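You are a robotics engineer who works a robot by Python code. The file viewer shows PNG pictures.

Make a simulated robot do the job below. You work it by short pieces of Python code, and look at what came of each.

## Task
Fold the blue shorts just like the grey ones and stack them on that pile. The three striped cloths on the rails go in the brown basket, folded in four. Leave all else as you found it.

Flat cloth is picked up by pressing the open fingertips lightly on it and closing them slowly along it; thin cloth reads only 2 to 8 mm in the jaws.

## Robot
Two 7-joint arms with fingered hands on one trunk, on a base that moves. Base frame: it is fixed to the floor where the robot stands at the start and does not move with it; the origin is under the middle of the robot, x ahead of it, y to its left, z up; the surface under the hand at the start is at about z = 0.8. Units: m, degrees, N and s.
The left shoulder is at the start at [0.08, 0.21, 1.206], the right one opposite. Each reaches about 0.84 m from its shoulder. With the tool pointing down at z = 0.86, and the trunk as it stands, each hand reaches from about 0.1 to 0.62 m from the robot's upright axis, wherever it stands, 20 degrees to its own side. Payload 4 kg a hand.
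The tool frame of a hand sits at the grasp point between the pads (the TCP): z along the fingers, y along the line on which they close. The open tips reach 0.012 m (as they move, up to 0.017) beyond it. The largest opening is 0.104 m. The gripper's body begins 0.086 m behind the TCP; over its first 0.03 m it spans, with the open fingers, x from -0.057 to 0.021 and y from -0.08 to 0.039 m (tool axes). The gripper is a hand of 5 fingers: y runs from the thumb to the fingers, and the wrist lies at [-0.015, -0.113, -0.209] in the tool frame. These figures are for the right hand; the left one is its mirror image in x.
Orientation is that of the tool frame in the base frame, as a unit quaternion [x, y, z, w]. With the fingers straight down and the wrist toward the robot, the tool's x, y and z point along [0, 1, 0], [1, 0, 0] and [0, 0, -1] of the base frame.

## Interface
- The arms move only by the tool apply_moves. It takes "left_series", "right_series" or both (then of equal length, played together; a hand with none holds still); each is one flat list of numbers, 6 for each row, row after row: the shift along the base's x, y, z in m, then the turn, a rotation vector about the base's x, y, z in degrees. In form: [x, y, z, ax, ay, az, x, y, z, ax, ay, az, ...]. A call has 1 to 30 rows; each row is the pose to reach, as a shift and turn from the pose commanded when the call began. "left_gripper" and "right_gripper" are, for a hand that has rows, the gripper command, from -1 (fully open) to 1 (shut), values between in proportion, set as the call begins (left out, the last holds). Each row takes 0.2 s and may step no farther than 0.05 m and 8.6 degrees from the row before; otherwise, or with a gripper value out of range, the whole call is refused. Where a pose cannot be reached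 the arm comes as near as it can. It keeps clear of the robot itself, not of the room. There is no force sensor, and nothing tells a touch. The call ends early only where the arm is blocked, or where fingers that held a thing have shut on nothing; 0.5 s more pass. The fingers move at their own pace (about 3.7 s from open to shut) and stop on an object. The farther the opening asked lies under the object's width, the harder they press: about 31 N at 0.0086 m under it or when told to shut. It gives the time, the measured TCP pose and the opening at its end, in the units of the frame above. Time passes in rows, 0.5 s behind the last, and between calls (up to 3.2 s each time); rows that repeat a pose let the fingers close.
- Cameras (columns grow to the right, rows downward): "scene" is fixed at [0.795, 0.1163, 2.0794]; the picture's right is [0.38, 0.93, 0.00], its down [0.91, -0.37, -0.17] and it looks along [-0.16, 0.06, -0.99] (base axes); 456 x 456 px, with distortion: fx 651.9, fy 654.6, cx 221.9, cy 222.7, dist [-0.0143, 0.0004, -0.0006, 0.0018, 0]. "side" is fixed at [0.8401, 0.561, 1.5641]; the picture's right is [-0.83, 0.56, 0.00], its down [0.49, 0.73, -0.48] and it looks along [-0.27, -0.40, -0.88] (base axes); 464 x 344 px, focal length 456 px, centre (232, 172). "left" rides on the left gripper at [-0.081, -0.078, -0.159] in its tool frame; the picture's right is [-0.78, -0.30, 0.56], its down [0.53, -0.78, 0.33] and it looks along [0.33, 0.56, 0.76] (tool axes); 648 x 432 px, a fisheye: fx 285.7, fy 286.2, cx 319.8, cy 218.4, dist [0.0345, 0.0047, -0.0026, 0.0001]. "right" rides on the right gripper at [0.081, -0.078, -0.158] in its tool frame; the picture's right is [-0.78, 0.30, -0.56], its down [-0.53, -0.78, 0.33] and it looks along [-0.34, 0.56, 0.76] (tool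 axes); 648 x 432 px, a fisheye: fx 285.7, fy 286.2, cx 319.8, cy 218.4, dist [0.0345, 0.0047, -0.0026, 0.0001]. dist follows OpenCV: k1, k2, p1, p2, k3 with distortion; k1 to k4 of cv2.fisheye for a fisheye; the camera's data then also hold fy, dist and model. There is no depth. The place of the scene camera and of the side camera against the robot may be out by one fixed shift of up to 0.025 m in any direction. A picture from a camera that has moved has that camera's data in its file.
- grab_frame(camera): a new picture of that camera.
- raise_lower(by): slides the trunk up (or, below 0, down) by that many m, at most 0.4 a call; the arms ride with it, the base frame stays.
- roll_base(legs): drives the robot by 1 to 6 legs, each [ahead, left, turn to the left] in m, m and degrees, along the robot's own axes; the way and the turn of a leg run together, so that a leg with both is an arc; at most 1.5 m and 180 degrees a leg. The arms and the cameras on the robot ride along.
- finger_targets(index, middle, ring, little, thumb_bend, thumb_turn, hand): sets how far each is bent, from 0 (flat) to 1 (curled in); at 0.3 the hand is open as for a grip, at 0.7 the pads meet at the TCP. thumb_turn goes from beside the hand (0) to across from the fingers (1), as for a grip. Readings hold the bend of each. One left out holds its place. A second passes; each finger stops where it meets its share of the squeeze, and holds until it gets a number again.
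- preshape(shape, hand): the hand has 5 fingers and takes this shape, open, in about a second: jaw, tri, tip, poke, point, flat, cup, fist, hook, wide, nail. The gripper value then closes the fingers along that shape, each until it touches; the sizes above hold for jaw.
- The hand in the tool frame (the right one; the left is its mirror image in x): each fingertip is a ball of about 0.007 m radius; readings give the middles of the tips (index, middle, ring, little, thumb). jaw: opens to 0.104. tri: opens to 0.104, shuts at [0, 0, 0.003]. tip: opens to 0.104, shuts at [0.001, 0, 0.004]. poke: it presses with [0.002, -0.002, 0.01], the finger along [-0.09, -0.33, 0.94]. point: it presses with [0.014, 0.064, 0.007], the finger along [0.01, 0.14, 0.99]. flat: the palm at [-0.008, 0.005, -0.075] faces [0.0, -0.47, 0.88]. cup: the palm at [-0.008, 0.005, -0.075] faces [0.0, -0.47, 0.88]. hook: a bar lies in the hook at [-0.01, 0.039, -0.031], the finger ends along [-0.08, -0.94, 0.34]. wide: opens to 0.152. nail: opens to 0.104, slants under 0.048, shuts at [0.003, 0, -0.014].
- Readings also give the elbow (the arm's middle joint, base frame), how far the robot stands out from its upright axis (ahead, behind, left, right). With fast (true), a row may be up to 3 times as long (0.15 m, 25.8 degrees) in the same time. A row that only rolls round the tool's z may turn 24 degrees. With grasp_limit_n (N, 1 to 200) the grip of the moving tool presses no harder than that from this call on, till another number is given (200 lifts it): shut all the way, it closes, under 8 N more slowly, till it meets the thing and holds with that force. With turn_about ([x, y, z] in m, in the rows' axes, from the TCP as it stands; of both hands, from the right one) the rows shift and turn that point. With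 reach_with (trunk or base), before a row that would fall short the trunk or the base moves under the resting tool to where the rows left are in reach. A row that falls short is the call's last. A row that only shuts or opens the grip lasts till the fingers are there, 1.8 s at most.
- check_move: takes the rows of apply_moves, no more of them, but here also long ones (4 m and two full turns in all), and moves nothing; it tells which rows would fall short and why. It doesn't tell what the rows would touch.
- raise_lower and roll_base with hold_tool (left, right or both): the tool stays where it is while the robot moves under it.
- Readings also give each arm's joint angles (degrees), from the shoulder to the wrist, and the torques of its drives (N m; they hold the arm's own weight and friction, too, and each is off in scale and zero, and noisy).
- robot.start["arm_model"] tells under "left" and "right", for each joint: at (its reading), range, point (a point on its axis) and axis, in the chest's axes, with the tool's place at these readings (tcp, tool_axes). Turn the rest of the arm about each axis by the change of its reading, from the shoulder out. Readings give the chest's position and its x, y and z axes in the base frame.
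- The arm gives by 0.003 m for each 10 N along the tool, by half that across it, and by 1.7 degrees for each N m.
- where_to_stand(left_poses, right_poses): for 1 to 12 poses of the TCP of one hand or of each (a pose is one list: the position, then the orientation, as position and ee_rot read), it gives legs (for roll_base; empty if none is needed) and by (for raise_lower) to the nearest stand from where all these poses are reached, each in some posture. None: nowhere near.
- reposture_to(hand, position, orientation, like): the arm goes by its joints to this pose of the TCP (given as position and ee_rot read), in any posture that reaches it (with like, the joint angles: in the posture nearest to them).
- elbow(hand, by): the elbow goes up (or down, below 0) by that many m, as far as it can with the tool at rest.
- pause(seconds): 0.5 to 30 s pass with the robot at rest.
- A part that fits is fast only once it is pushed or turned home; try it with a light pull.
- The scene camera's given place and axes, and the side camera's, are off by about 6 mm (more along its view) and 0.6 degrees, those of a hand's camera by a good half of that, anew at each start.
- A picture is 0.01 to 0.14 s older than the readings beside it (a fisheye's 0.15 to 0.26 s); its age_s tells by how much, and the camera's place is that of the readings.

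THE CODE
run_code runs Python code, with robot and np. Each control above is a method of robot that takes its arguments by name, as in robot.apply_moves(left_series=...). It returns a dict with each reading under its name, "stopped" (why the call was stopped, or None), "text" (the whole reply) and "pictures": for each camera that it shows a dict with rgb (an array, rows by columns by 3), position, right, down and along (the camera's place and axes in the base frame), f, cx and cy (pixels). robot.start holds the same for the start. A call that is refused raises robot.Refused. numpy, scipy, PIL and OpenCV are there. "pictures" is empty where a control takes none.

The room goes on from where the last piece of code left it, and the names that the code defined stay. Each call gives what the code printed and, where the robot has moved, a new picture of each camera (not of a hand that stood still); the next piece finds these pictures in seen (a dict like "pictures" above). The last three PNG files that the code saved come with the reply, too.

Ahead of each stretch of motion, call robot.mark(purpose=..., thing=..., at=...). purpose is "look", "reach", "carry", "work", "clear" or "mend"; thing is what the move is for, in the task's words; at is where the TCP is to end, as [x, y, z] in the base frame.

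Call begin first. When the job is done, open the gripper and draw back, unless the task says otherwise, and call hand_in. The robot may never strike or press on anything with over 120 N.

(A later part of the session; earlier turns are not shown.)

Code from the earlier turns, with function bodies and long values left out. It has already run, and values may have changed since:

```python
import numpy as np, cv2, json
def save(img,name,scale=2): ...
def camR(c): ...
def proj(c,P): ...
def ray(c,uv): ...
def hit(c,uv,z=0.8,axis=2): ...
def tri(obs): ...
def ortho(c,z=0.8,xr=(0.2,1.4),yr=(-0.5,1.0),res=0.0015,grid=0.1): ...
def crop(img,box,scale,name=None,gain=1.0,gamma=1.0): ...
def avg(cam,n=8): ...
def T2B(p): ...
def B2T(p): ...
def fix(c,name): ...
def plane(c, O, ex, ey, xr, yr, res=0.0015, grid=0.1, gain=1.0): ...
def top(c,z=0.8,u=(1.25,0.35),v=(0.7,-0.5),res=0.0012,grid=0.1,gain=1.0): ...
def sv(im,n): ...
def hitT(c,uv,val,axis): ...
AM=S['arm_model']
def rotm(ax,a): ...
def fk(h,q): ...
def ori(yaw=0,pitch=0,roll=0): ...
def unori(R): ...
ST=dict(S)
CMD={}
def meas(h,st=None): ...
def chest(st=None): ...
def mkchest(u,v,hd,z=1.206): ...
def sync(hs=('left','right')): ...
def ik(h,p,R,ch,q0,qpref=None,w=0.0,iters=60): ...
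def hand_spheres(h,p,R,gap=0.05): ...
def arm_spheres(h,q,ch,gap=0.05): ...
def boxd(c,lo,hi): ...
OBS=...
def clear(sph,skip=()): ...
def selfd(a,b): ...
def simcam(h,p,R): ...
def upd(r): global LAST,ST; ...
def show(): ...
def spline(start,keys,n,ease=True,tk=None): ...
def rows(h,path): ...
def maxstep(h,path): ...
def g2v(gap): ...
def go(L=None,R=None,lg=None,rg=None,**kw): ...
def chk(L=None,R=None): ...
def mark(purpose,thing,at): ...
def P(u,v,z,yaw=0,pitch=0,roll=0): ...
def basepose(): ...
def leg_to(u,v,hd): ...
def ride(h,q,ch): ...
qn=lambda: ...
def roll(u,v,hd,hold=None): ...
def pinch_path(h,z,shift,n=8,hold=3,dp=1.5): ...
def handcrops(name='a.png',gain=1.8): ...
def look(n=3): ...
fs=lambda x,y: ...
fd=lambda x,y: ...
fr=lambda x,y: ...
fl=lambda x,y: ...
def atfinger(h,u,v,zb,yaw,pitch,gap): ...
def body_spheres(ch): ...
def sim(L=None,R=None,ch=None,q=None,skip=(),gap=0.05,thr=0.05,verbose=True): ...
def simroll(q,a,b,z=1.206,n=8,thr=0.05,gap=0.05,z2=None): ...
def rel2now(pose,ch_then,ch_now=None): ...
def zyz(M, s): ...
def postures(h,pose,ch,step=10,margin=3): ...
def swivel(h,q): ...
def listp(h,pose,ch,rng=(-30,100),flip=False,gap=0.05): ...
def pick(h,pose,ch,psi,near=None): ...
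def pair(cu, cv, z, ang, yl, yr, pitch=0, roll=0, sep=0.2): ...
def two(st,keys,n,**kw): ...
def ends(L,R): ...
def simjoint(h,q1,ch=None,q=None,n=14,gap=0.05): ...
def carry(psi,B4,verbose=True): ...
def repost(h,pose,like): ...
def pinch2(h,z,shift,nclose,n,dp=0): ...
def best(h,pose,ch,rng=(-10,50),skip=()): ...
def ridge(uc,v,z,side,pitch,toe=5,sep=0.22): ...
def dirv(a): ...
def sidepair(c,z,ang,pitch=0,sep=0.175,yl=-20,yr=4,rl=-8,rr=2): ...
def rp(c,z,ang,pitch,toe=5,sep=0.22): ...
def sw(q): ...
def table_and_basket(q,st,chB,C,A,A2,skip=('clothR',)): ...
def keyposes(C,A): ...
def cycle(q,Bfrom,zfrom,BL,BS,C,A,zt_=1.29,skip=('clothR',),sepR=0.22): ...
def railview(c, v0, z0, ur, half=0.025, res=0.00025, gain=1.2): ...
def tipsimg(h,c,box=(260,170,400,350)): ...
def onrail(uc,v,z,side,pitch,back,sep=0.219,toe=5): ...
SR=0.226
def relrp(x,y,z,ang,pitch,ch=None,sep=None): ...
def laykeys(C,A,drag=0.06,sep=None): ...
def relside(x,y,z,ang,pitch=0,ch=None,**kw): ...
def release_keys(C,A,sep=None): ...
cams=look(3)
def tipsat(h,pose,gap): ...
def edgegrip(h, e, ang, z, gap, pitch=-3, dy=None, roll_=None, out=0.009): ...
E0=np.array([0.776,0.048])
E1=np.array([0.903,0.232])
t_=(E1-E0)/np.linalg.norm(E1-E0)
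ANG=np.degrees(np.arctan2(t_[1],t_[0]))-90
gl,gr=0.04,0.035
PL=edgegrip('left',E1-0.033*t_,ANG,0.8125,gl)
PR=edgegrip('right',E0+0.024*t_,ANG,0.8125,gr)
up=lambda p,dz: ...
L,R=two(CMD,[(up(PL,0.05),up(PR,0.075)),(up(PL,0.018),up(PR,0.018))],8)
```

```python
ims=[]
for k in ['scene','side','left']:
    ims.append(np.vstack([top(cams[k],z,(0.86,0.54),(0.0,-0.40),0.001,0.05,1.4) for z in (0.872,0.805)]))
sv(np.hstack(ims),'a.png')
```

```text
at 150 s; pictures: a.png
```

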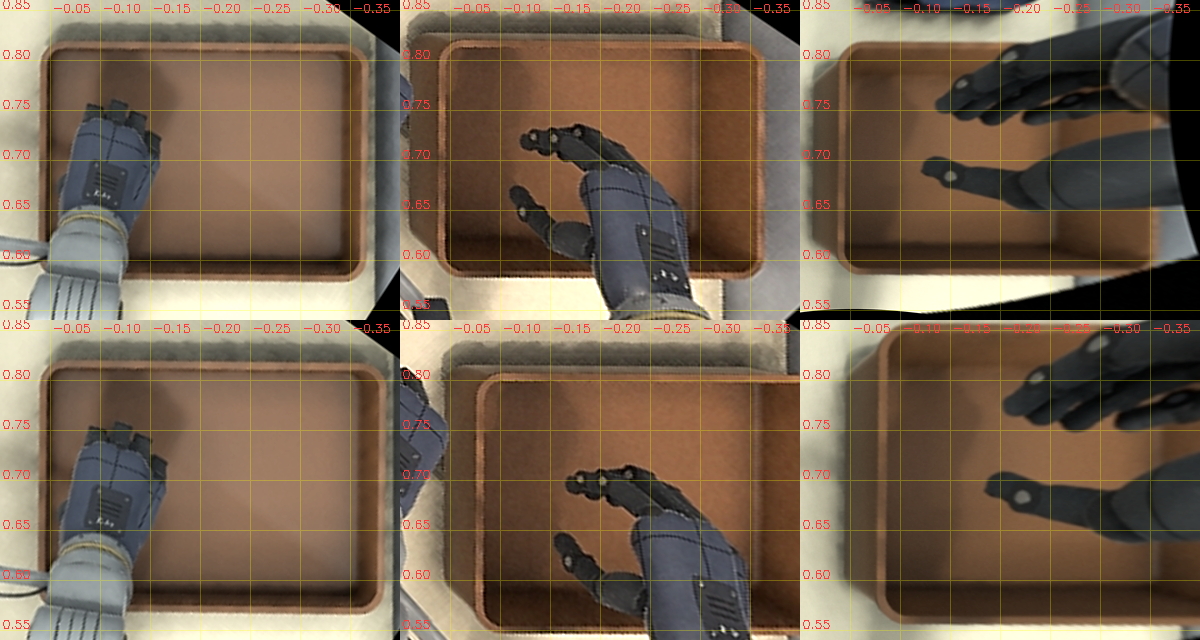

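```python
OBS.pop('basket',None)
OBS['bN']=([0.58,-0.365,0.8],[0.592,-0.04,0.876]); OBS['bF']=([0.81,-0.365,0.8],[0.822,-0.04,0.876])
OBS['bL']=([0.58,-0.051,0.8],[0.822,-0.04,0.876]); OBS['bR']=([0.58,-0.365,0.8],[0.822,-0.355,0.876])
def bp(u,v,z,pitch,sep=0.165,yl=-22,yr=4,rl=-10,rr=-3,dpl=0,ang=0):
    d=dirv(ang+90)*sep/2
    return P(u+d[0],v+d[1],z,ang+yl,pitch+dpl,rl),P(u-d[0],v-d[1],z,ang+yr,pitch,rr)
def handclear(pp,gap=0.0):
    sl=hand_spheres('left',*pp[0],gap); sr=hand_spheres('right',*pp[1],gap)
    o={}
    for h,s in(('l',sl),('r',sr)):
        for k,v in clear(s).items():
            if v[0]<0.03: o[h+k]=v
    return selfd(sl,sr),o
for kw in [dict(),dict(yl=-28,yr=4,rl=-10,rr=-3),dict(yl=-25,yr=8,rl=-8,rr=-4,dpl=-10),dict(yl=-25,yr=8,rl=-8,rr=-4,dpl=10),dict(yl=-20,yr=6,rl=-8,rr=-2,dpl=-12),dict(yl=-20,yr=6,rl=-8,rr=-2,dpl=12)]:
    print(kw,handclear(bp(0.755,-0.198,0.826,16,**kw),0.0),handclear(bp(0.755,-0.198,0.826,16,**kw),0.03)[1])
for dyl,dyr,rl,rr,pl,pr in [(-20,4,-8,2,-3,-3),(-20,10,-8,2,-3,-3),(-20,8,-8,4,-3,-3),(-20,8,-8,4,-6,4),(-15,10,-8,6,-3,-3),(-20,4,-8,2,4,-6)]:
    a=edgegrip('left',E1-0.033*t_,ANG,0.8125,gl,pl,dyl,rl); b=edgegrip('right',E0+0.024*t_,ANG,0.8125,gr,pr,dyr,rr)
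    print((dyl,dyr,rl,rr,pl,pr),round(np.linalg.norm(a[0]-b[0]),3),handclear((a,b),0.04))
```

```text
{} ((0.029, 'cam', 'cam'), {'lbF': (0.003, 'fing'), 'lbL': (-0.0, 'palm'), 'rbF': (0.019, 'fing'), 'rbR': (0.025, 'tip')}) {'lbF': (-0.004, 'fing'), 'lbL': (-0.0, 'palm'), 'rbF': (0.011, 'fing'), 'rbR': (0.026, 'fing')}
{'yl': -28, 'yr': 4, 'rl': -10, 'rr': -3} ((0.042, 'cam', 'cam'), {'lbF': (-0.0, 'fing'), 'lbL': (-0.001, 'palm'), 'rbF': (0.019, 'fing'), 'rbR': (0.025, 'tip')}) {'lbF': (-0.007, 'fing'), 'lbL': (-0.001, 'palm'), 'rbF': (0.011, 'fing'), 'rbR': (0.026, 'fing')}
{'yl': -25, 'yr': 8, 'rl': -8, 'rr': -4, 'dpl': -10} ((0.032, 'cam', 'cam'), {'lbF': (-0.004, 'fing'), 'lbL': (0.011, 'palm'), 'rbF': (0.017, 'fing'), 'rbR': (0.025, 'tip')}) {'lbF': (-0.011, 'fing'), 'lbL': (0.011, 'palm'), 'rbF': (0.01, 'fing'), 'rbR': (0.027, 'tip')}
{'yl': -25, 'yr': 8, 'rl': -8, 'rr': -4, 'dpl': 10} ((0.048, 'cam', 'cam'), {'lbF': (0.009, 'fing'), 'lbL': (-0.011, 'palm'), 'rbF': (0.017, 'fing'), 'rbR': (0.025, 'tip')}) {'lbF': (0.003, 'fing'), 'lbL': (-0.011, 'palm'), 'rbF': (0.01, 'fing'), 'rbR': (0.027, 'tip')}
{'yl': -20, 'yr': 6, 'rl': -8, 'rr': -2, 'dpl': -12} ((0.024, 'cam', 'cam'), {'lbF': (-0.003, 'fing'), 'lbL': (0.012, 'knuck'), 'rwallR': (0.028, 'wrist'), 'rbF': (0.017, 'fing'), 'rbR': (0.025, 'tip')}) {'lbF': (-0.01, 'fing'), 'lbL': (0.012, 'knuck'), 'rwallR': (0.028, 'wrist'), 'rbF': (0.01, 'fing'), 'rbR': (0.026, 'tip')}
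{'yl': -20, 'yr': 6, 'rl': -8, 'rr': -2, 'dpl': 12} ((0.041, 'cam', 'cam'), {'lbN': (0.022, 'flange'), 'lbF': (0.014, 'fing'), 'lbL': (-0.012, 'palm'), 'rwallR': (0.028, 'wrist'), 'rbF': (0.017, 'fing'), 'rbR': (0.025, 'tip')}) {'lbN': (0.022, 'flange'), 'lbF': (0.008, 'fing'), 'lbL': (-0.012, 'palm'), 'rwallR': (0.028, 'wrist'), 'rbF': (0.01, 'fing'), 'rbR': (0.026, 'tip')}
(-20, 4, -8, 2, -3, -3) 0.156 ((0.0, 'cam', 'cam'), {})
(-20, 10, -8, 2, -3, -3) 0.153 ((0.005, 'cam', 'cam'), {})
(-20, 8, -8, 4, -3, -3) 0.154 ((0.009, 'cam', 'cam'), {})
(-20, 8, -8, 4, -6, 4) 0.154 ((0.015, 'cam', 'cam'), {})
(-15, 10, -8, 6, -3, -3) 0.156 ((0.012, 'cam', 'cam'), {})
(-20, 4, -8, 2, 4, -6) 0.156 ((0.017, 'cam', 'cam'), {})
at 150 s; pictures: none, as the robot has not moved
```

```python
PL=edgegrip('left',E1-0.031*t_,ANG,0.8135,gl,1,-18,-8); PR=edgegrip('right',E0+0.022*t_,ANG,0.8125,gr,-5,8,4)
print(PL[0],PR[0],np.linalg.norm(PL[0]-PR[0]),handclear((PL,PR),0.04))
print(tipsat('left',PL,gl).round(4)); print(tipsat('right',PR,gr).round(4))
L,R=two(CMD,[((PL[0]+[-0.005,-0.012,0.05],PL[1]),(PR[0]+[0,-0.03,0.08],PR[1])),(up(PL,0.016),up(PR,0.016))],9)
print(maxstep('left',L),maxstep('right',R)); q=sim(L,R,gap=0.04)
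mark('reach','purple striped cloth',PL[0])
r=go(L,R,gl,gr); print(r['stopped']); show()
l,r_=handcrops('a.png',1.5)
cams=look(3)
sv(np.hstack([top(cams['left'],0.804,(0.95,0.72),(0.28,0.0),0.0005,0.05,1.5),top(cams['right'],0.804,(0.95,0.72),(0.28,0.0),0.0005,0.05,1.5)]),'b.png')
```

```text
[0.86859776 0.20806797 0.8135    ] [0.77889519 0.07682136 0.8125    ] 0.15897554325831015 ((0.018, 'cam', 'cam'), {})
[[0.8799 0.1826 0.8108]
 [0.8933 0.1928 0.8085]
 [0.9069 0.202  0.8102]
 [0.9207 0.2116 0.822 ]
 [0.8513 0.23   0.81  ]]
[[0.8032 0.0716 0.8068]
 [0.7956 0.0565 0.8056]
 [0.7894 0.0414 0.8084]
 [0.7842 0.0262 0.8212]
 [0.756  0.0885 0.8117]]
(np.float64(0.032), np.float64(2.3)) (np.float64(0.0378), np.float64(2.6))
ikerr {'left': 0, 'right': 0} j6 {'left': 79, 'right': 78} self (0.018, 'cam', 'cam', 7) body (0.174, 'elbow', 'col', 'right', 0)
  near {('right', 'bL'): (0.029, 'tip', 3), ('right', 'bF'): (0.038, 'fing', 6)}
   left [ 17.  33.   4.  54.  34. -71. -57.] elbow [0.532 0.326 1.028]
   right [-40.  36.   2.  52. -23. -64.  53.] elbow [ 0.397 -0.006  1.035]
None
left p [0.8685 0.2073 0.8297] ypr [-52.8   0.8  -7.9] err [-0.0001 -0.0008  0.0002] gap 0.0405 elbow [0.529 0.326 1.026] q [16.4, 32.2, 3.4, 55.8, 33.9, -71.7, -56.6]
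right p [0.7788 0.0771 0.8287] ypr [-26.4  -5.2   3.9] err [-0.0001  0.0002  0.0002] gap 0.0345 elbow [ 0.395 -0.006  1.034] q [-39.6, 35.3, 1.2, 53.4, -22.8, -64.7, 52.4]
chest [0.245 0.163 1.29 ] hd -19.4 t 152.9 out [0.65, 0.27, 0.41, 0.3]
at 153 s; pictures: scene, right, left, side, a.png, b.png
```

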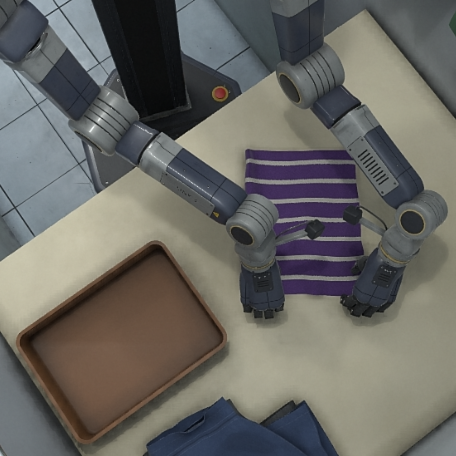

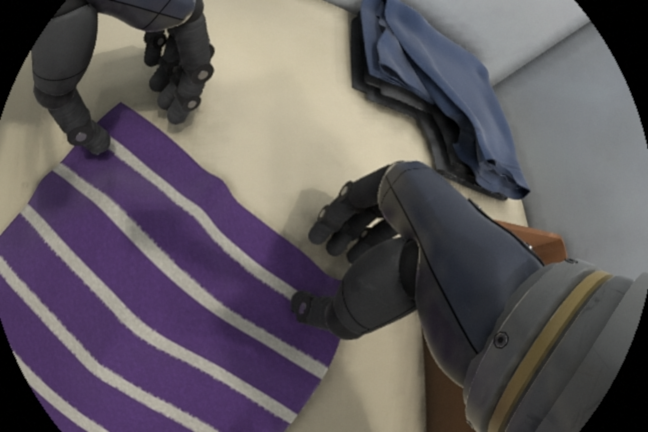

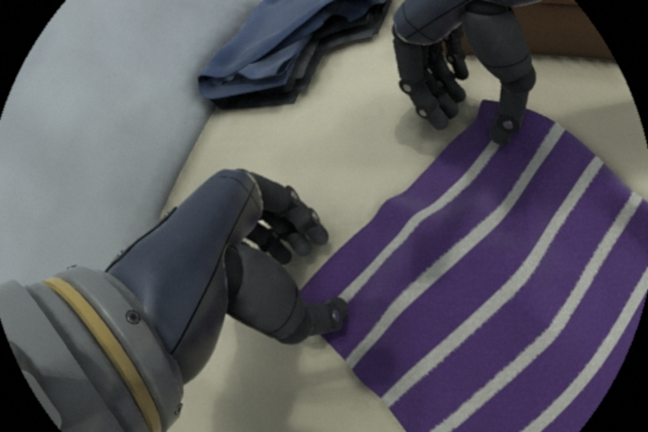

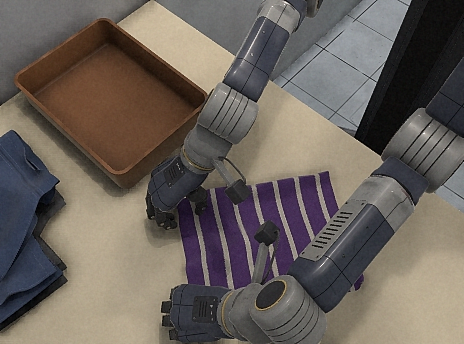

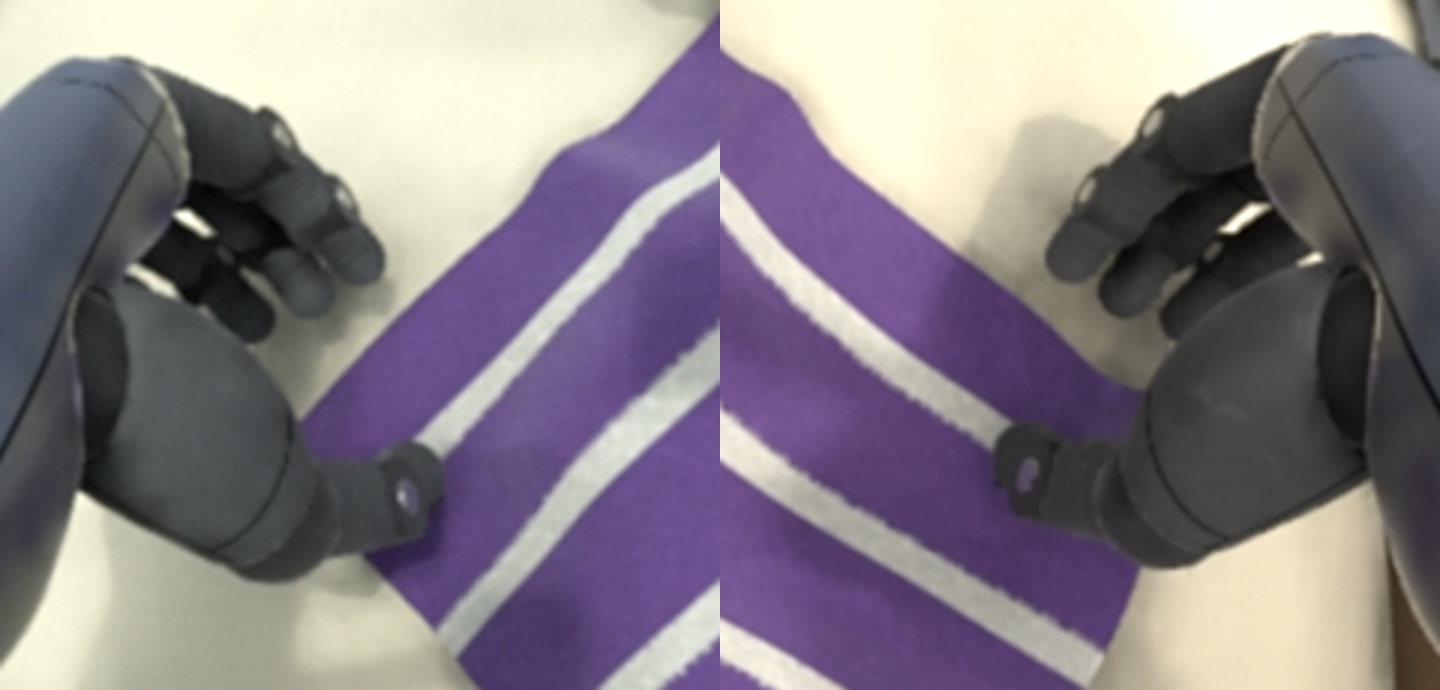

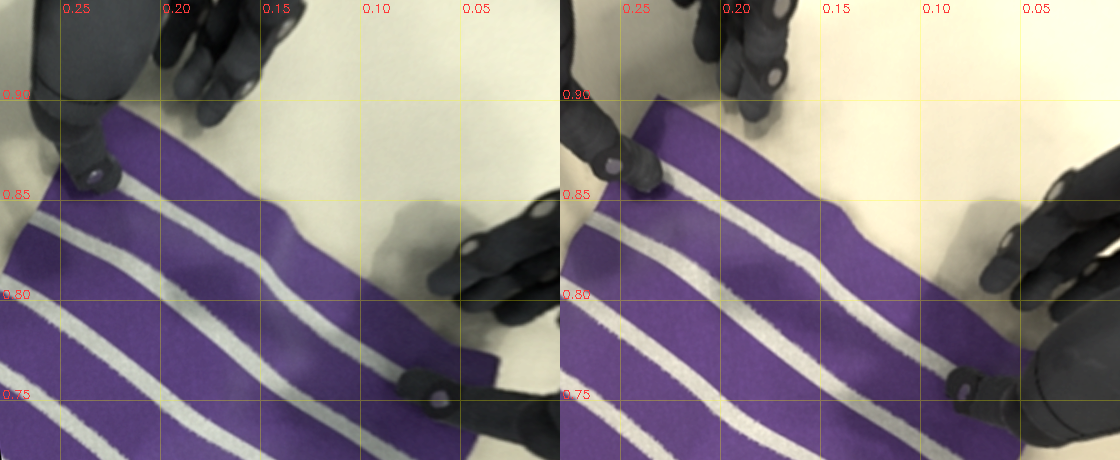

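```python
PL=edgegrip('left',E1-0.032*t_,ANG,0.8118,gl,-3,-18,-6.5,out=0.010); PR=edgegrip('right',E0+0.022*t_,ANG,0.8125,gr,-4,8,3.5)
print(handclear((PL,PR),0.04)); print(tipsat('left',PL,gl).round(4)); print(tipsat('right',PR,gr).round(4))
L,R=two(CMD,[(PL,PR)],3)
r=go(L,R); print(r['stopped']); show()
mark('work','purple striped cloth',PL[0])
L=pinch2('left',0.8122,0.019,7,10); R=pinch2('right',0.8128,0.0165,6,10)
r=go(L,R,0,0); print(r['stopped']); show()
l,r_=handcrops('a.png',1.5)
print(ST.keys())
```

```text
((0.004, 'cam', 'cam'), {})
[[0.8801 0.1813 0.8071]
 [0.8935 0.1916 0.8052]
 [0.9072 0.2006 0.8073]
 [0.9213 0.2094 0.8194]
 [0.8516 0.2286 0.8103]]
[[0.8032 0.0716 0.8072]
 [0.7956 0.0565 0.8061]
 [0.7894 0.0415 0.8091]
 [0.784  0.0265 0.822 ]
 [0.756  0.0885 0.8113]]
None
left p [0.8699 0.2054 0.814 ] ypr [-52.8  -2.7  -6.4] err [ 0.0009 -0.001   0.0022] gap 0.0405 elbow [0.536 0.324 1.029] q [15.3, 33.5, 2.0, 52.2, 30.6, -69.3, -55.1]
right p [0.7785 0.0771 0.8137] ypr [-26.4  -4.    3.5] err [-0.0004  0.0002  0.0012] gap 0.0348 elbow [ 0.393 -0.007  1.033] q [-39.8, 35.0, 0.6, 50.7, -24.6, -61.6, 54.8]
chest [0.244 0.163 1.29 ] hd -19.4 t 154.0 out [0.65, 0.27, 0.39, 0.3]
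None
left p [0.8573 0.2207 0.8156] ypr [-52.7  -2.8  -6.6] err [-0.0001 -0.0009  0.0034] gap 0.0 elbow [0.523 0.329 1.022] q [16.9, 30.9, 2.3, 56.4, 30.6, -71.8, -55.9]
right p [0.7639 0.0843 0.8134] ypr [-26.4  -4.1   3.5] err [-0.0002  0.      0.0006] gap 0.0 elbow [ 0.382 -0.007  1.027] q [-41.1, 32.6, 0.3, 54.1, -24.7, -63.4, 55.8]
chest [0.244 0.163 1.29 ] hd -19.3 t 156.5 out [0.62, 0.27, 0.4, 0.3]
dict_keys(['stopped', 'text', 'time_s', 'left_position', 'left_ee_rot', 'left_finger_gap', 'left_shape', 'left_bend', 'left_fingertips', 'left_joint angles', 'left_joint torques', 'left_elbow', 'right_position', 'right_ee_rot', 'right_finger_gap', 'right_shape', 'right_bend', 'right_fingertips', 'right_joint angles', 'right_joint torques', 'right_elbow', 'trunk travel left (down, up)', 'robot x, y, heading', 'stands out', 'chest position', 'chest axes', 'pictures', 'arm_model', "left joints allow a turn about the tool's z of", "right joints allow a turn about the tool's z of"])
at 157 s; pictures: scene, right, left, side, a.png
```

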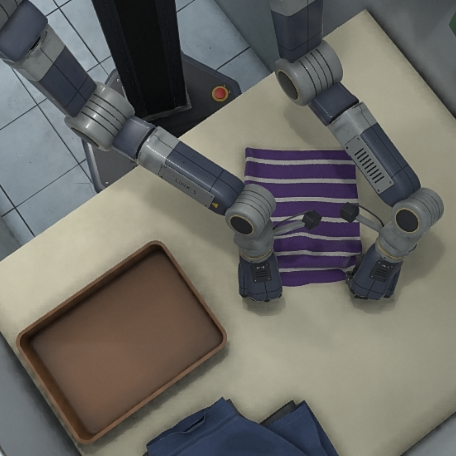

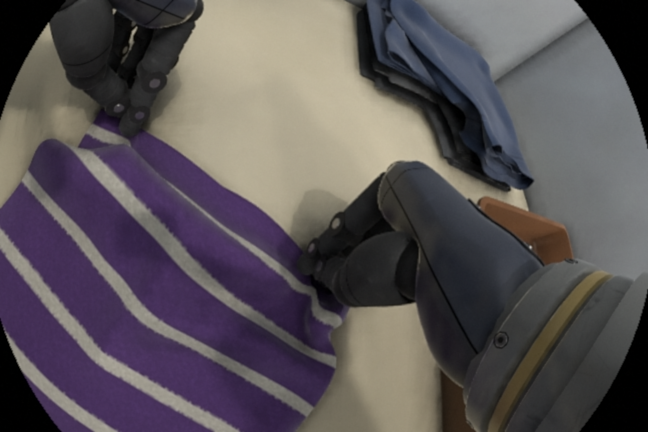

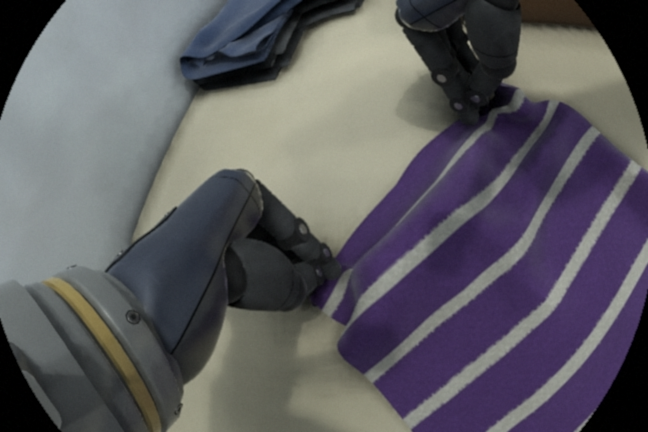

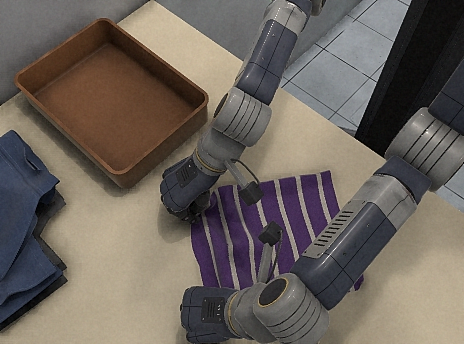

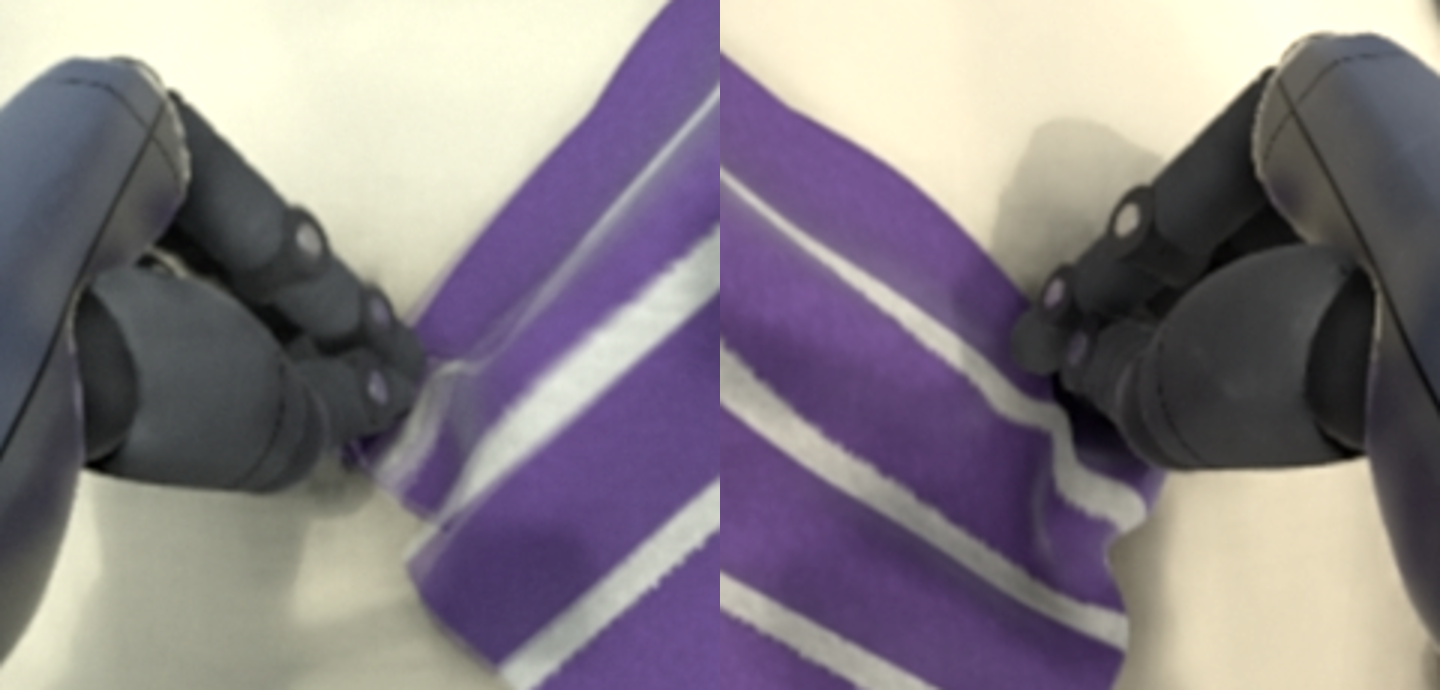

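```python
def tiploc(h):
    p,R=meas(h); T=np.array(ST[h+'_fingertips']); return T
for h in('left','right'): print(h,ST[h+'_bend'],ST[h+'_fingertips'])
l=avg('left',5); r_=avg('right',5)
a=np.array(crop(r_['rgb'],(50,70,200,180),5,None,1.7,0.8)); b=np.array(crop(l['rgb'],(410,50,560,160),5,None,1.7,0.8))
c=np.array(crop(l['rgb'],(260,220,410,330),5,None,1.7,0.8)); d=np.array(crop(r_['rgb'],(250,220,400,330),5,None,1.7,0.8))
sv(np.vstack([np.hstack([a,b]),np.hstack([c,d])]),'a.png')
```

```text
left [0.71, 0.71, 0.72, 0.72, 0.7, 1.0] [[-0.006, -0.001, 0.0033], [0.0101, 0.0025, 0.0047], [0.0287, 0.0, 0.0004], [0.0419, 0.0015, -0.012], [-0.0002, -0.0052, 0.0034]]
right [0.71, 0.71, 0.71, 0.72, 0.71, 1.0] [[0.0072, -0.0002, 0.003], [-0.0107, 0.0007, 0.0037], [-0.0278, -0.0003, 0.0007], [-0.0436, 0.0015, -0.0118], [-0.0009, 0.0041, 0.0002]]
at 160 s; pictures: a.png
```

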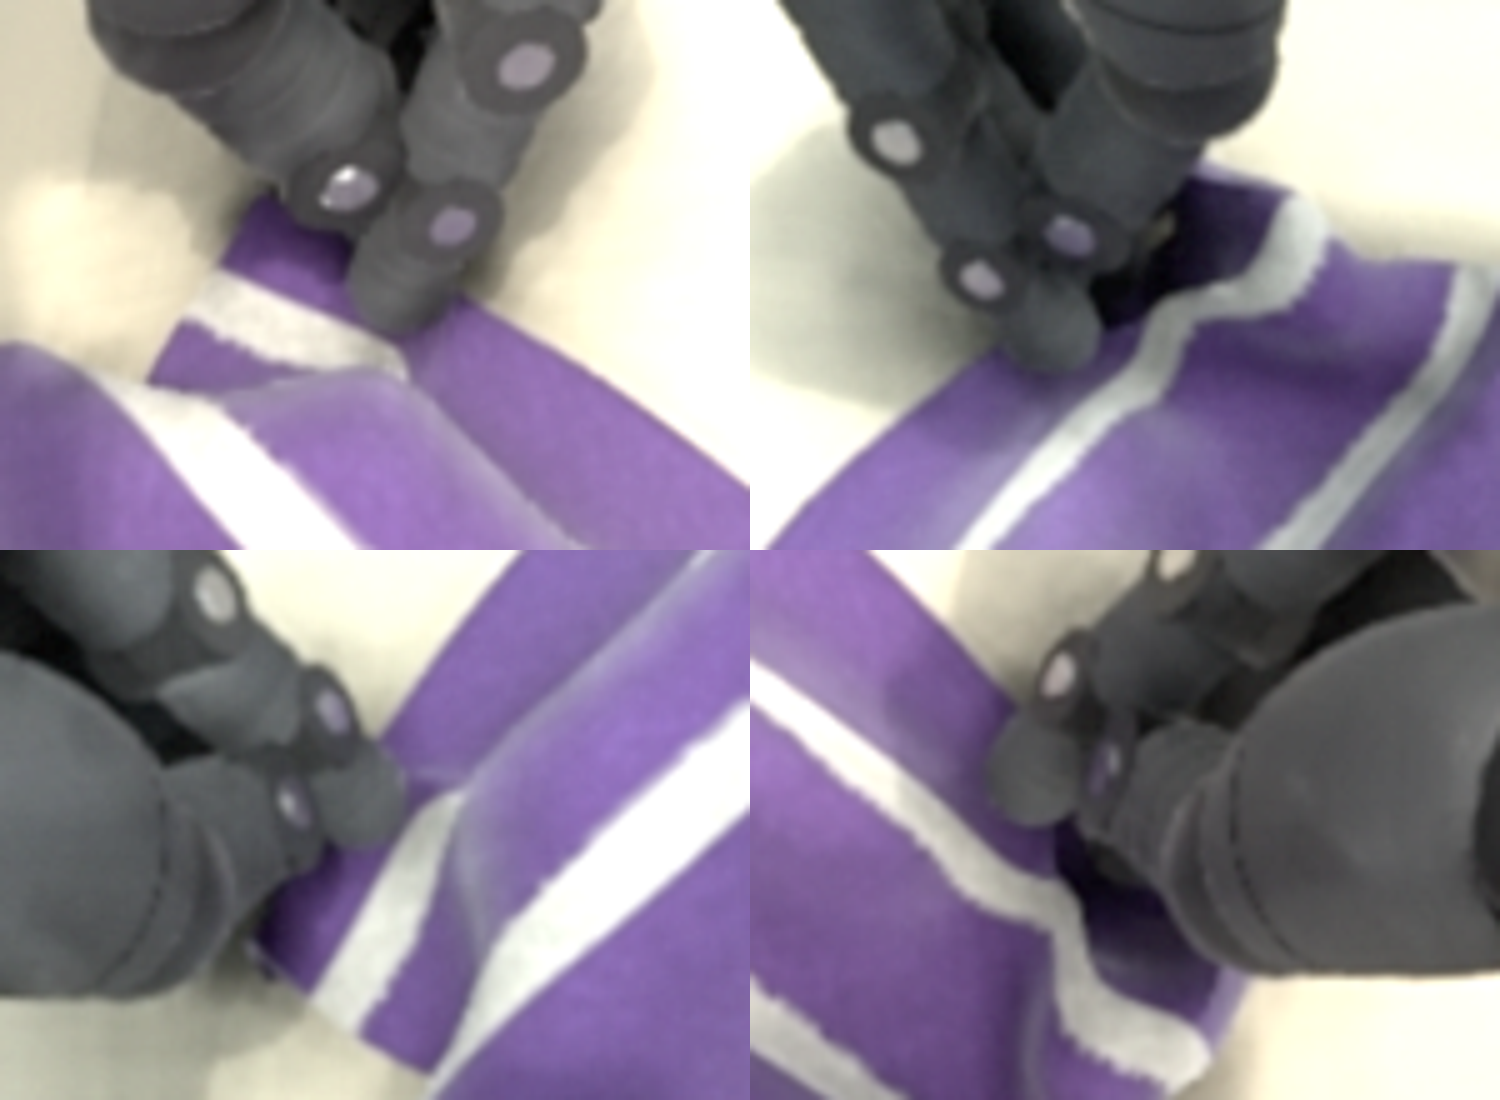

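```python
show()
mark('carry','purple striped cloth',CMD['left'][0]+[0,0,0.025])
L,R=two(CMD,[(up(CMD['left'],0.026),up(CMD['right'],0.026))],3)
r=go(L,R); print(r['stopped']); show()
def four(name='a.png',n=4,gain=1.6):
    l=avg('left',n); r_=avg('right',n); out=[]
    for c,h in((r_,'left'),(l,'right'),(l,'left'),(r_,'right')):
        uv=proj(c,T2B(meas(h)[0])); x=int(np.clip(uv[0],90,558)); y=int(np.clip(uv[1]+10,65,367))
        out.append(np.array(crop(c['rgb'],(x-90,y-65,x+90,y+65),4,None,gain,0.8)))
    sv(np.vstack([np.hstack(out[:2]),np.hstack(out[2:])]),name); return l,r_
four()
for h in('left','right'): print(h,ST[h+'_bend'],ST[h+'_fingertips'])
```

```text
left p [0.8573 0.2207 0.8156] ypr [-52.7  -2.8  -6.6] err [-0.0001 -0.0009  0.0034] gap 0.0 elbow [0.523 0.329 1.022] q [16.9, 30.9, 2.3, 56.4, 30.6, -71.8, -55.9]
right p [0.7639 0.0843 0.8134] ypr [-26.4  -4.1   3.5] err [-0.0002  0.      0.0006] gap 0.0 elbow [ 0.382 -0.007  1.027] q [-41.1, 32.6, 0.3, 54.1, -24.7, -63.4, 55.8]
chest [0.244 0.163 1.29 ] hd -19.3 t 156.5 out [0.62, 0.27, 0.4, 0.3]
None
left p [0.8575 0.2215 0.8384] ypr [-52.7  -2.9  -6.6] err [ 0.0001 -0.0001  0.0002] gap 0.0 elbow [0.523 0.329 1.023] q [17.0, 31.0, 2.1, 60.8, 29.9, -75.7, -53.5]
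right p [0.7645 0.0847 0.8394] ypr [-26.4  -4.1   3.5] err [0.0004 0.0004 0.0006] gap 0.0 elbow [ 0.383 -0.006  1.027] q [-41.3, 32.8, 0.4, 58.9, -23.9, -67.9, 53.6]
chest [0.246 0.164 1.29 ] hd -19.4 t 160.8 out [0.62, 0.27, 0.4, 0.3]
left [0.72, 0.71, 0.72, 0.72, 0.71, 1.0] [[-0.0064, -0.0024, 0.0031], [0.0126, 0.0008, 0.004], [0.0287, 0.0, 0.0004], [0.0419, 0.0015, -0.012], [0.0021, 0.0028, -0.0005]]
right [0.71, 0.71, 0.72, 0.72, 0.71, 1.0] [[0.0068, -0.0003, 0.0029], [-0.0125, -0.0002, 0.0047], [-0.0278, -0.0003, 0.0007], [-0.0436, 0.0015, -0.0118], [-0.0017, 0.0065, -0.0006]]
at 161 s; pictures: scene, right, left, side, a.png
```

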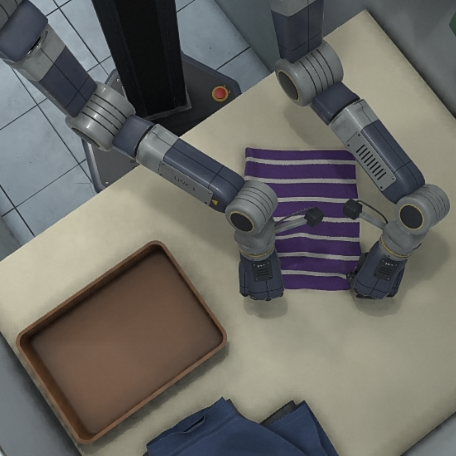

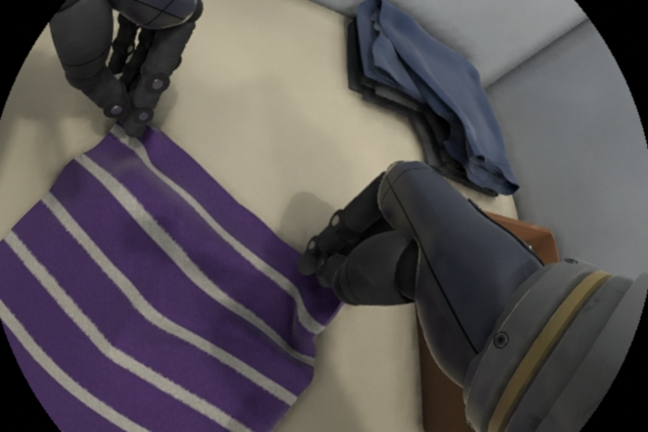

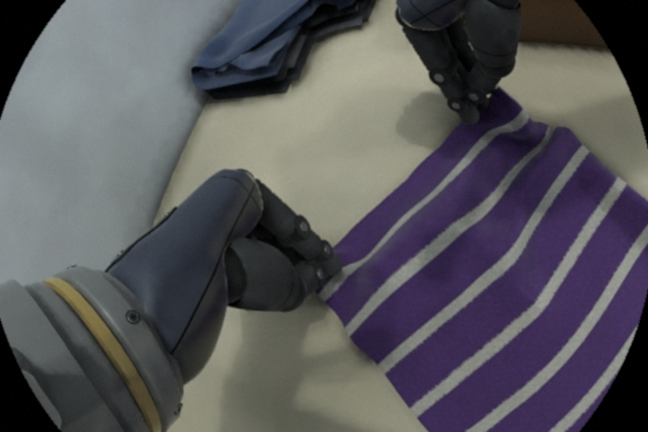

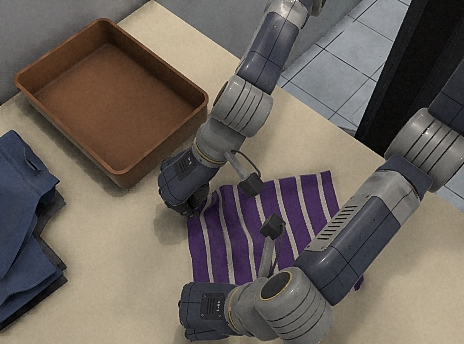

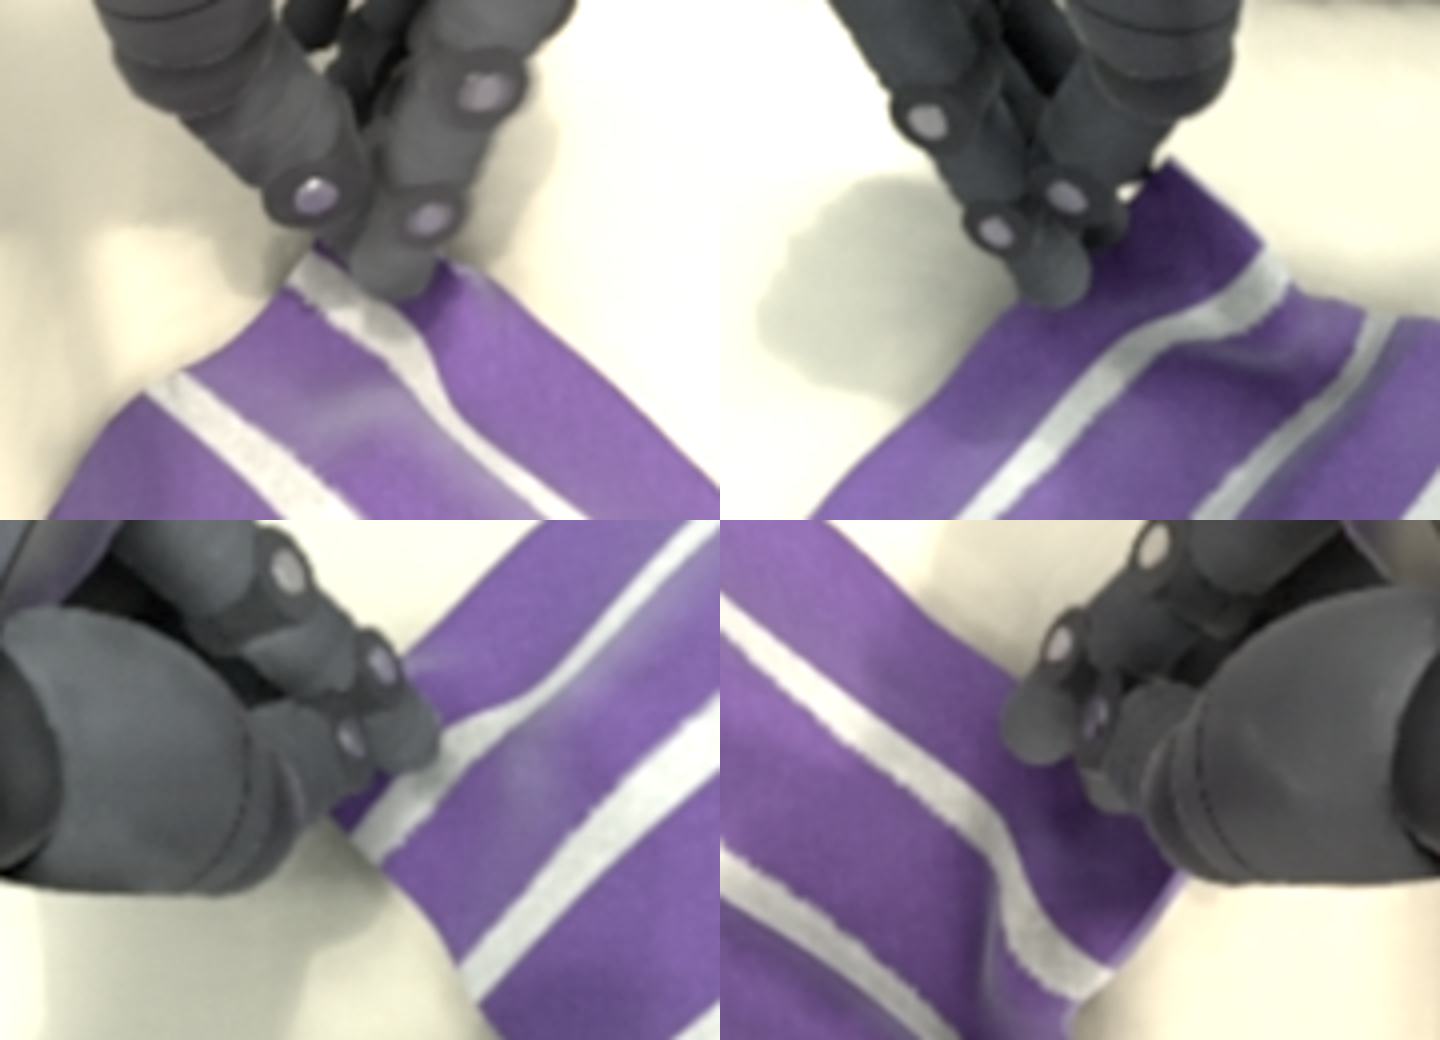

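```python
cams=look(4)
l,r_=cams['left'],cams['right']
for nm,a,b in [('s1 ridge',(527,115),(321,333)),('s1 free',(322,297),(114,129)),('s2 free',(347,331),(78,156)),('s2 ridge',(552,127),(314,365)),('s3 ridge',(585,148),(294,402))]:
    p,e=tri([(l,a),(r_,b)]); print(nm,B2T(p).round(3),e)
sv(np.hstack([np.array(crop(cams['side']['rgb'],(140,150,300,320),4,None,1.3,0.8)),np.array(crop(cams['scene']['rgb'],(230,160,400,330),4,None,1.3,0.8))]),'a.png')
```

```text
s1 ridge [0.72  0.066 0.806] [0.001, 0.001]
s1 free [0.868 0.238 0.806] [0.0006, 0.0006]
s2 free [0.839 0.258 0.812] [0.0009, 0.0009]
s2 ridge [0.694 0.066 0.792] [0.0022, 0.0022]
s3 ridge [0.667 0.088 0.796] [0.0023, 0.0023]
at 164 s; pictures: a.png
```

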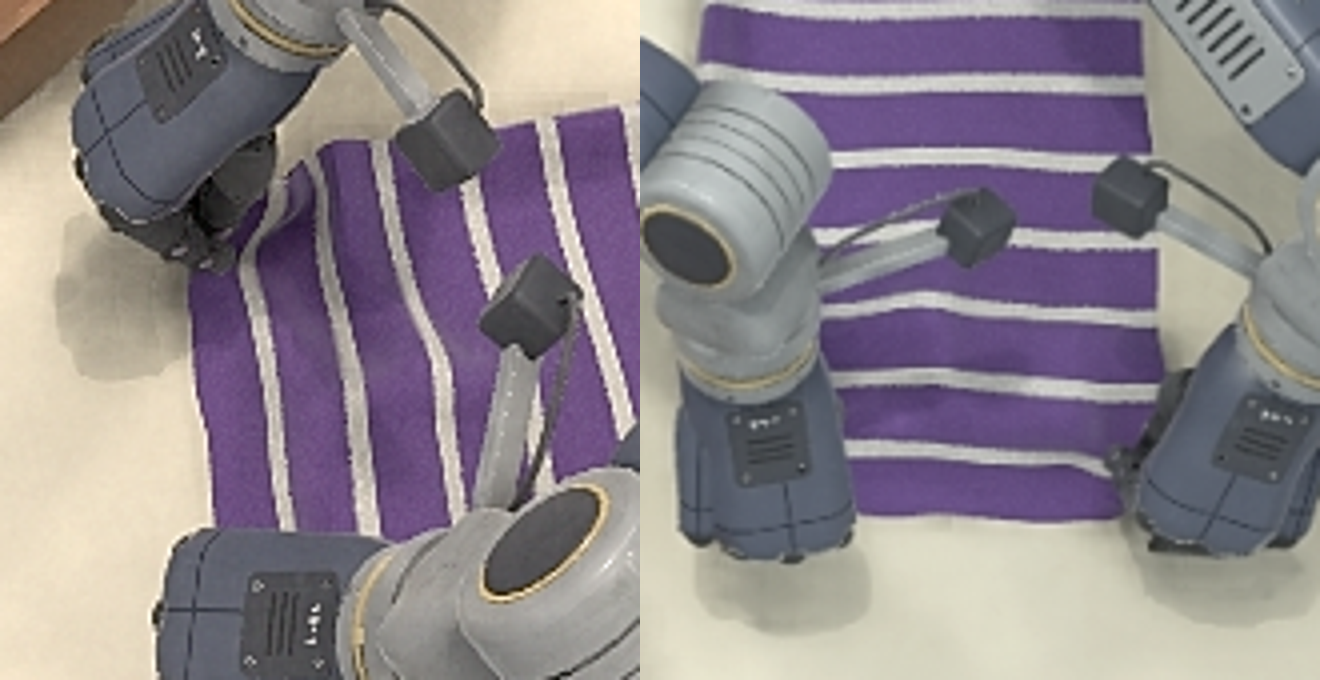

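```python
sv(np.hstack([top(cams[k],0.804,(0.93,0.66),(0.30,0.0),0.0006,0.05,1.5) for k in('left','right','side')]),'b.png')
```

```text
at 164 s; pictures: b.png
```

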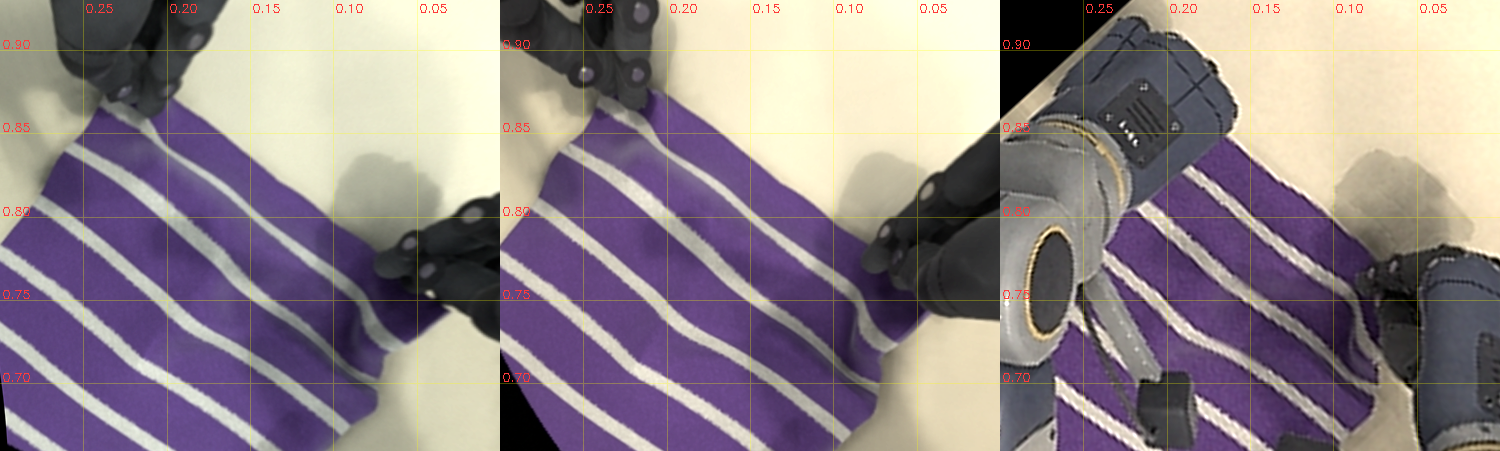

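```python
ANG=-37; gl=gr=0.04
PL=edgegrip('left',[0.872,0.201],ANG,0.8125,gl,2,-20,-2,out=0.008); PR=edgegrip('right',[0.770,0.065],ANG,0.8125,gr,2,10,1,out=0.008)
print(np.linalg.norm(PL[0]-PR[0]),handclear((PL,PR),0.04)); print(tipsat('left',PL,gl).round(4)); print(tipsat('right',PR,gr).round(4))
L,R=two(CMD,[(up(PL,0.014),up(PR,0.016))],6)
q=sim(L,R,gap=0.04); print(AM['left']['range'])
mark('mend','purple striped cloth',PL[0])
r=go(L,R,gl,gr); print(r['stopped']); show()
for h in('left','right'): print(h,ST[h+'_bend'],ST[h+'_fingertips'])
cams=look(3)
def tops(ks,z,u,v,res,name='b.png',pts=()):
    ims=[]
    for k in ks:
        im=top(cams[k],z,u,v,res,0.05,1.4).copy()
        for p in pts: cv2.circle(im,(int((v[0]-p[1])/res),int((u[0]-p[0])/res)),max(2,int(0.007/res)),(0,255,0),1)
        ims.append(im)
    sv(np.hstack(ims),name)
def realtips(h,pose=None):
    p,R=pose or meas(h); return p+np.array(ST[h+'_fingertips'])@R.T
tops(('left','right'),0.804,(0.93,0.68),(0.30,0.0),0.0005,pts=list(realtips('left'))+list(realtips('right')))
print(realtips('left').round(4)); print(realtips('right').round(4))
```

```text
0.1557849692814092 ((-0.004, 'cam', 'cam'), {})
[[0.8637 0.1766 0.8097]
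 [0.8779 0.1859 0.8091]
 [0.8919 0.1939 0.8125]
 [0.9052 0.2019 0.826 ]
 [0.8388 0.226  0.8085]]
[[0.7857 0.0725 0.8095]
 [0.778  0.0574 0.8093]
 [0.7715 0.0427 0.813 ]
 [0.765  0.0289 0.8268]
 [0.734  0.0922 0.8085]]
ikerr {'left': 0, 'right': 0} j6 {'left': 74, 'right': 67} self (-0.004, 'cam', 'cam', 5) body (0.171, 'elbow', 'col', 'right', 4)
  near {}
   left [ 16.  27.   2.  62.  34. -70. -61.] elbow [0.507 0.326 1.014]
   right [-43.  30.  -2.  59. -31. -65.  60.] elbow [ 0.371 -0.01   1.02 ]
[[-107.0, 107.0], [-66.0, 124.0], [-147.0, 147.0], [2.0, 147.0], [-164.0, 164.0], [-115.0, 115.0], [-172.0, 172.0]]
None
left p [0.8541 0.2024 0.8264] ypr [-57.1   1.9  -2.1] err [ 0.0001 -0.0003 -0.0001] gap 0.0405 elbow [0.506 0.327 1.014] q [15.6, 27.1, 1.8, 62.7, 33.5, -70.0, -60.6]
right p [0.7587 0.0795 0.8289] ypr [-26.9   1.9   0.9] err [-0.0001  0.0001  0.0004] gap 0.0403 elbow [ 0.368 -0.01   1.02 ] q [-42.6, 29.7, -2.1, 59.5, -31.3, -65.7, 59.7]
chest [0.245 0.164 1.29 ] hd -19.4 t 166.2 out [0.63, 0.27, 0.39, 0.3]
left [0.54, 0.55, 0.54, 0.55, 0.53, 1.0] [[-0.0058, 0.0266, 0.0049], [0.0111, 0.0269, 0.0027], [0.0277, 0.0286, -0.0001], [0.0418, 0.0302, -0.0119], [0.0005, -0.028, 0.0022]]
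right [0.55, 0.55, 0.55, 0.54, 0.55, 1.0] [[0.0059, 0.0267, 0.0035], [-0.0113, 0.0275, 0.0039], [-0.0273, 0.0265, 0.0], [-0.0433, 0.0294, -0.013], [0.0, -0.028, 0.003]]
[[0.8636 0.1767 0.8226]
 [0.878  0.1857 0.8242]
 [0.8929 0.1934 0.8264]
 [0.9058 0.2003 0.8378]
 [0.8393 0.2261 0.8233]]
[[0.7853 0.0727 0.8264]
 [0.7782 0.057  0.8257]
 [0.77   0.0432 0.8293]
 [0.7649 0.0276 0.8422]
 [0.7338 0.0922 0.825 ]]
at 166 s; pictures: scene, right, left, side, b.png
```

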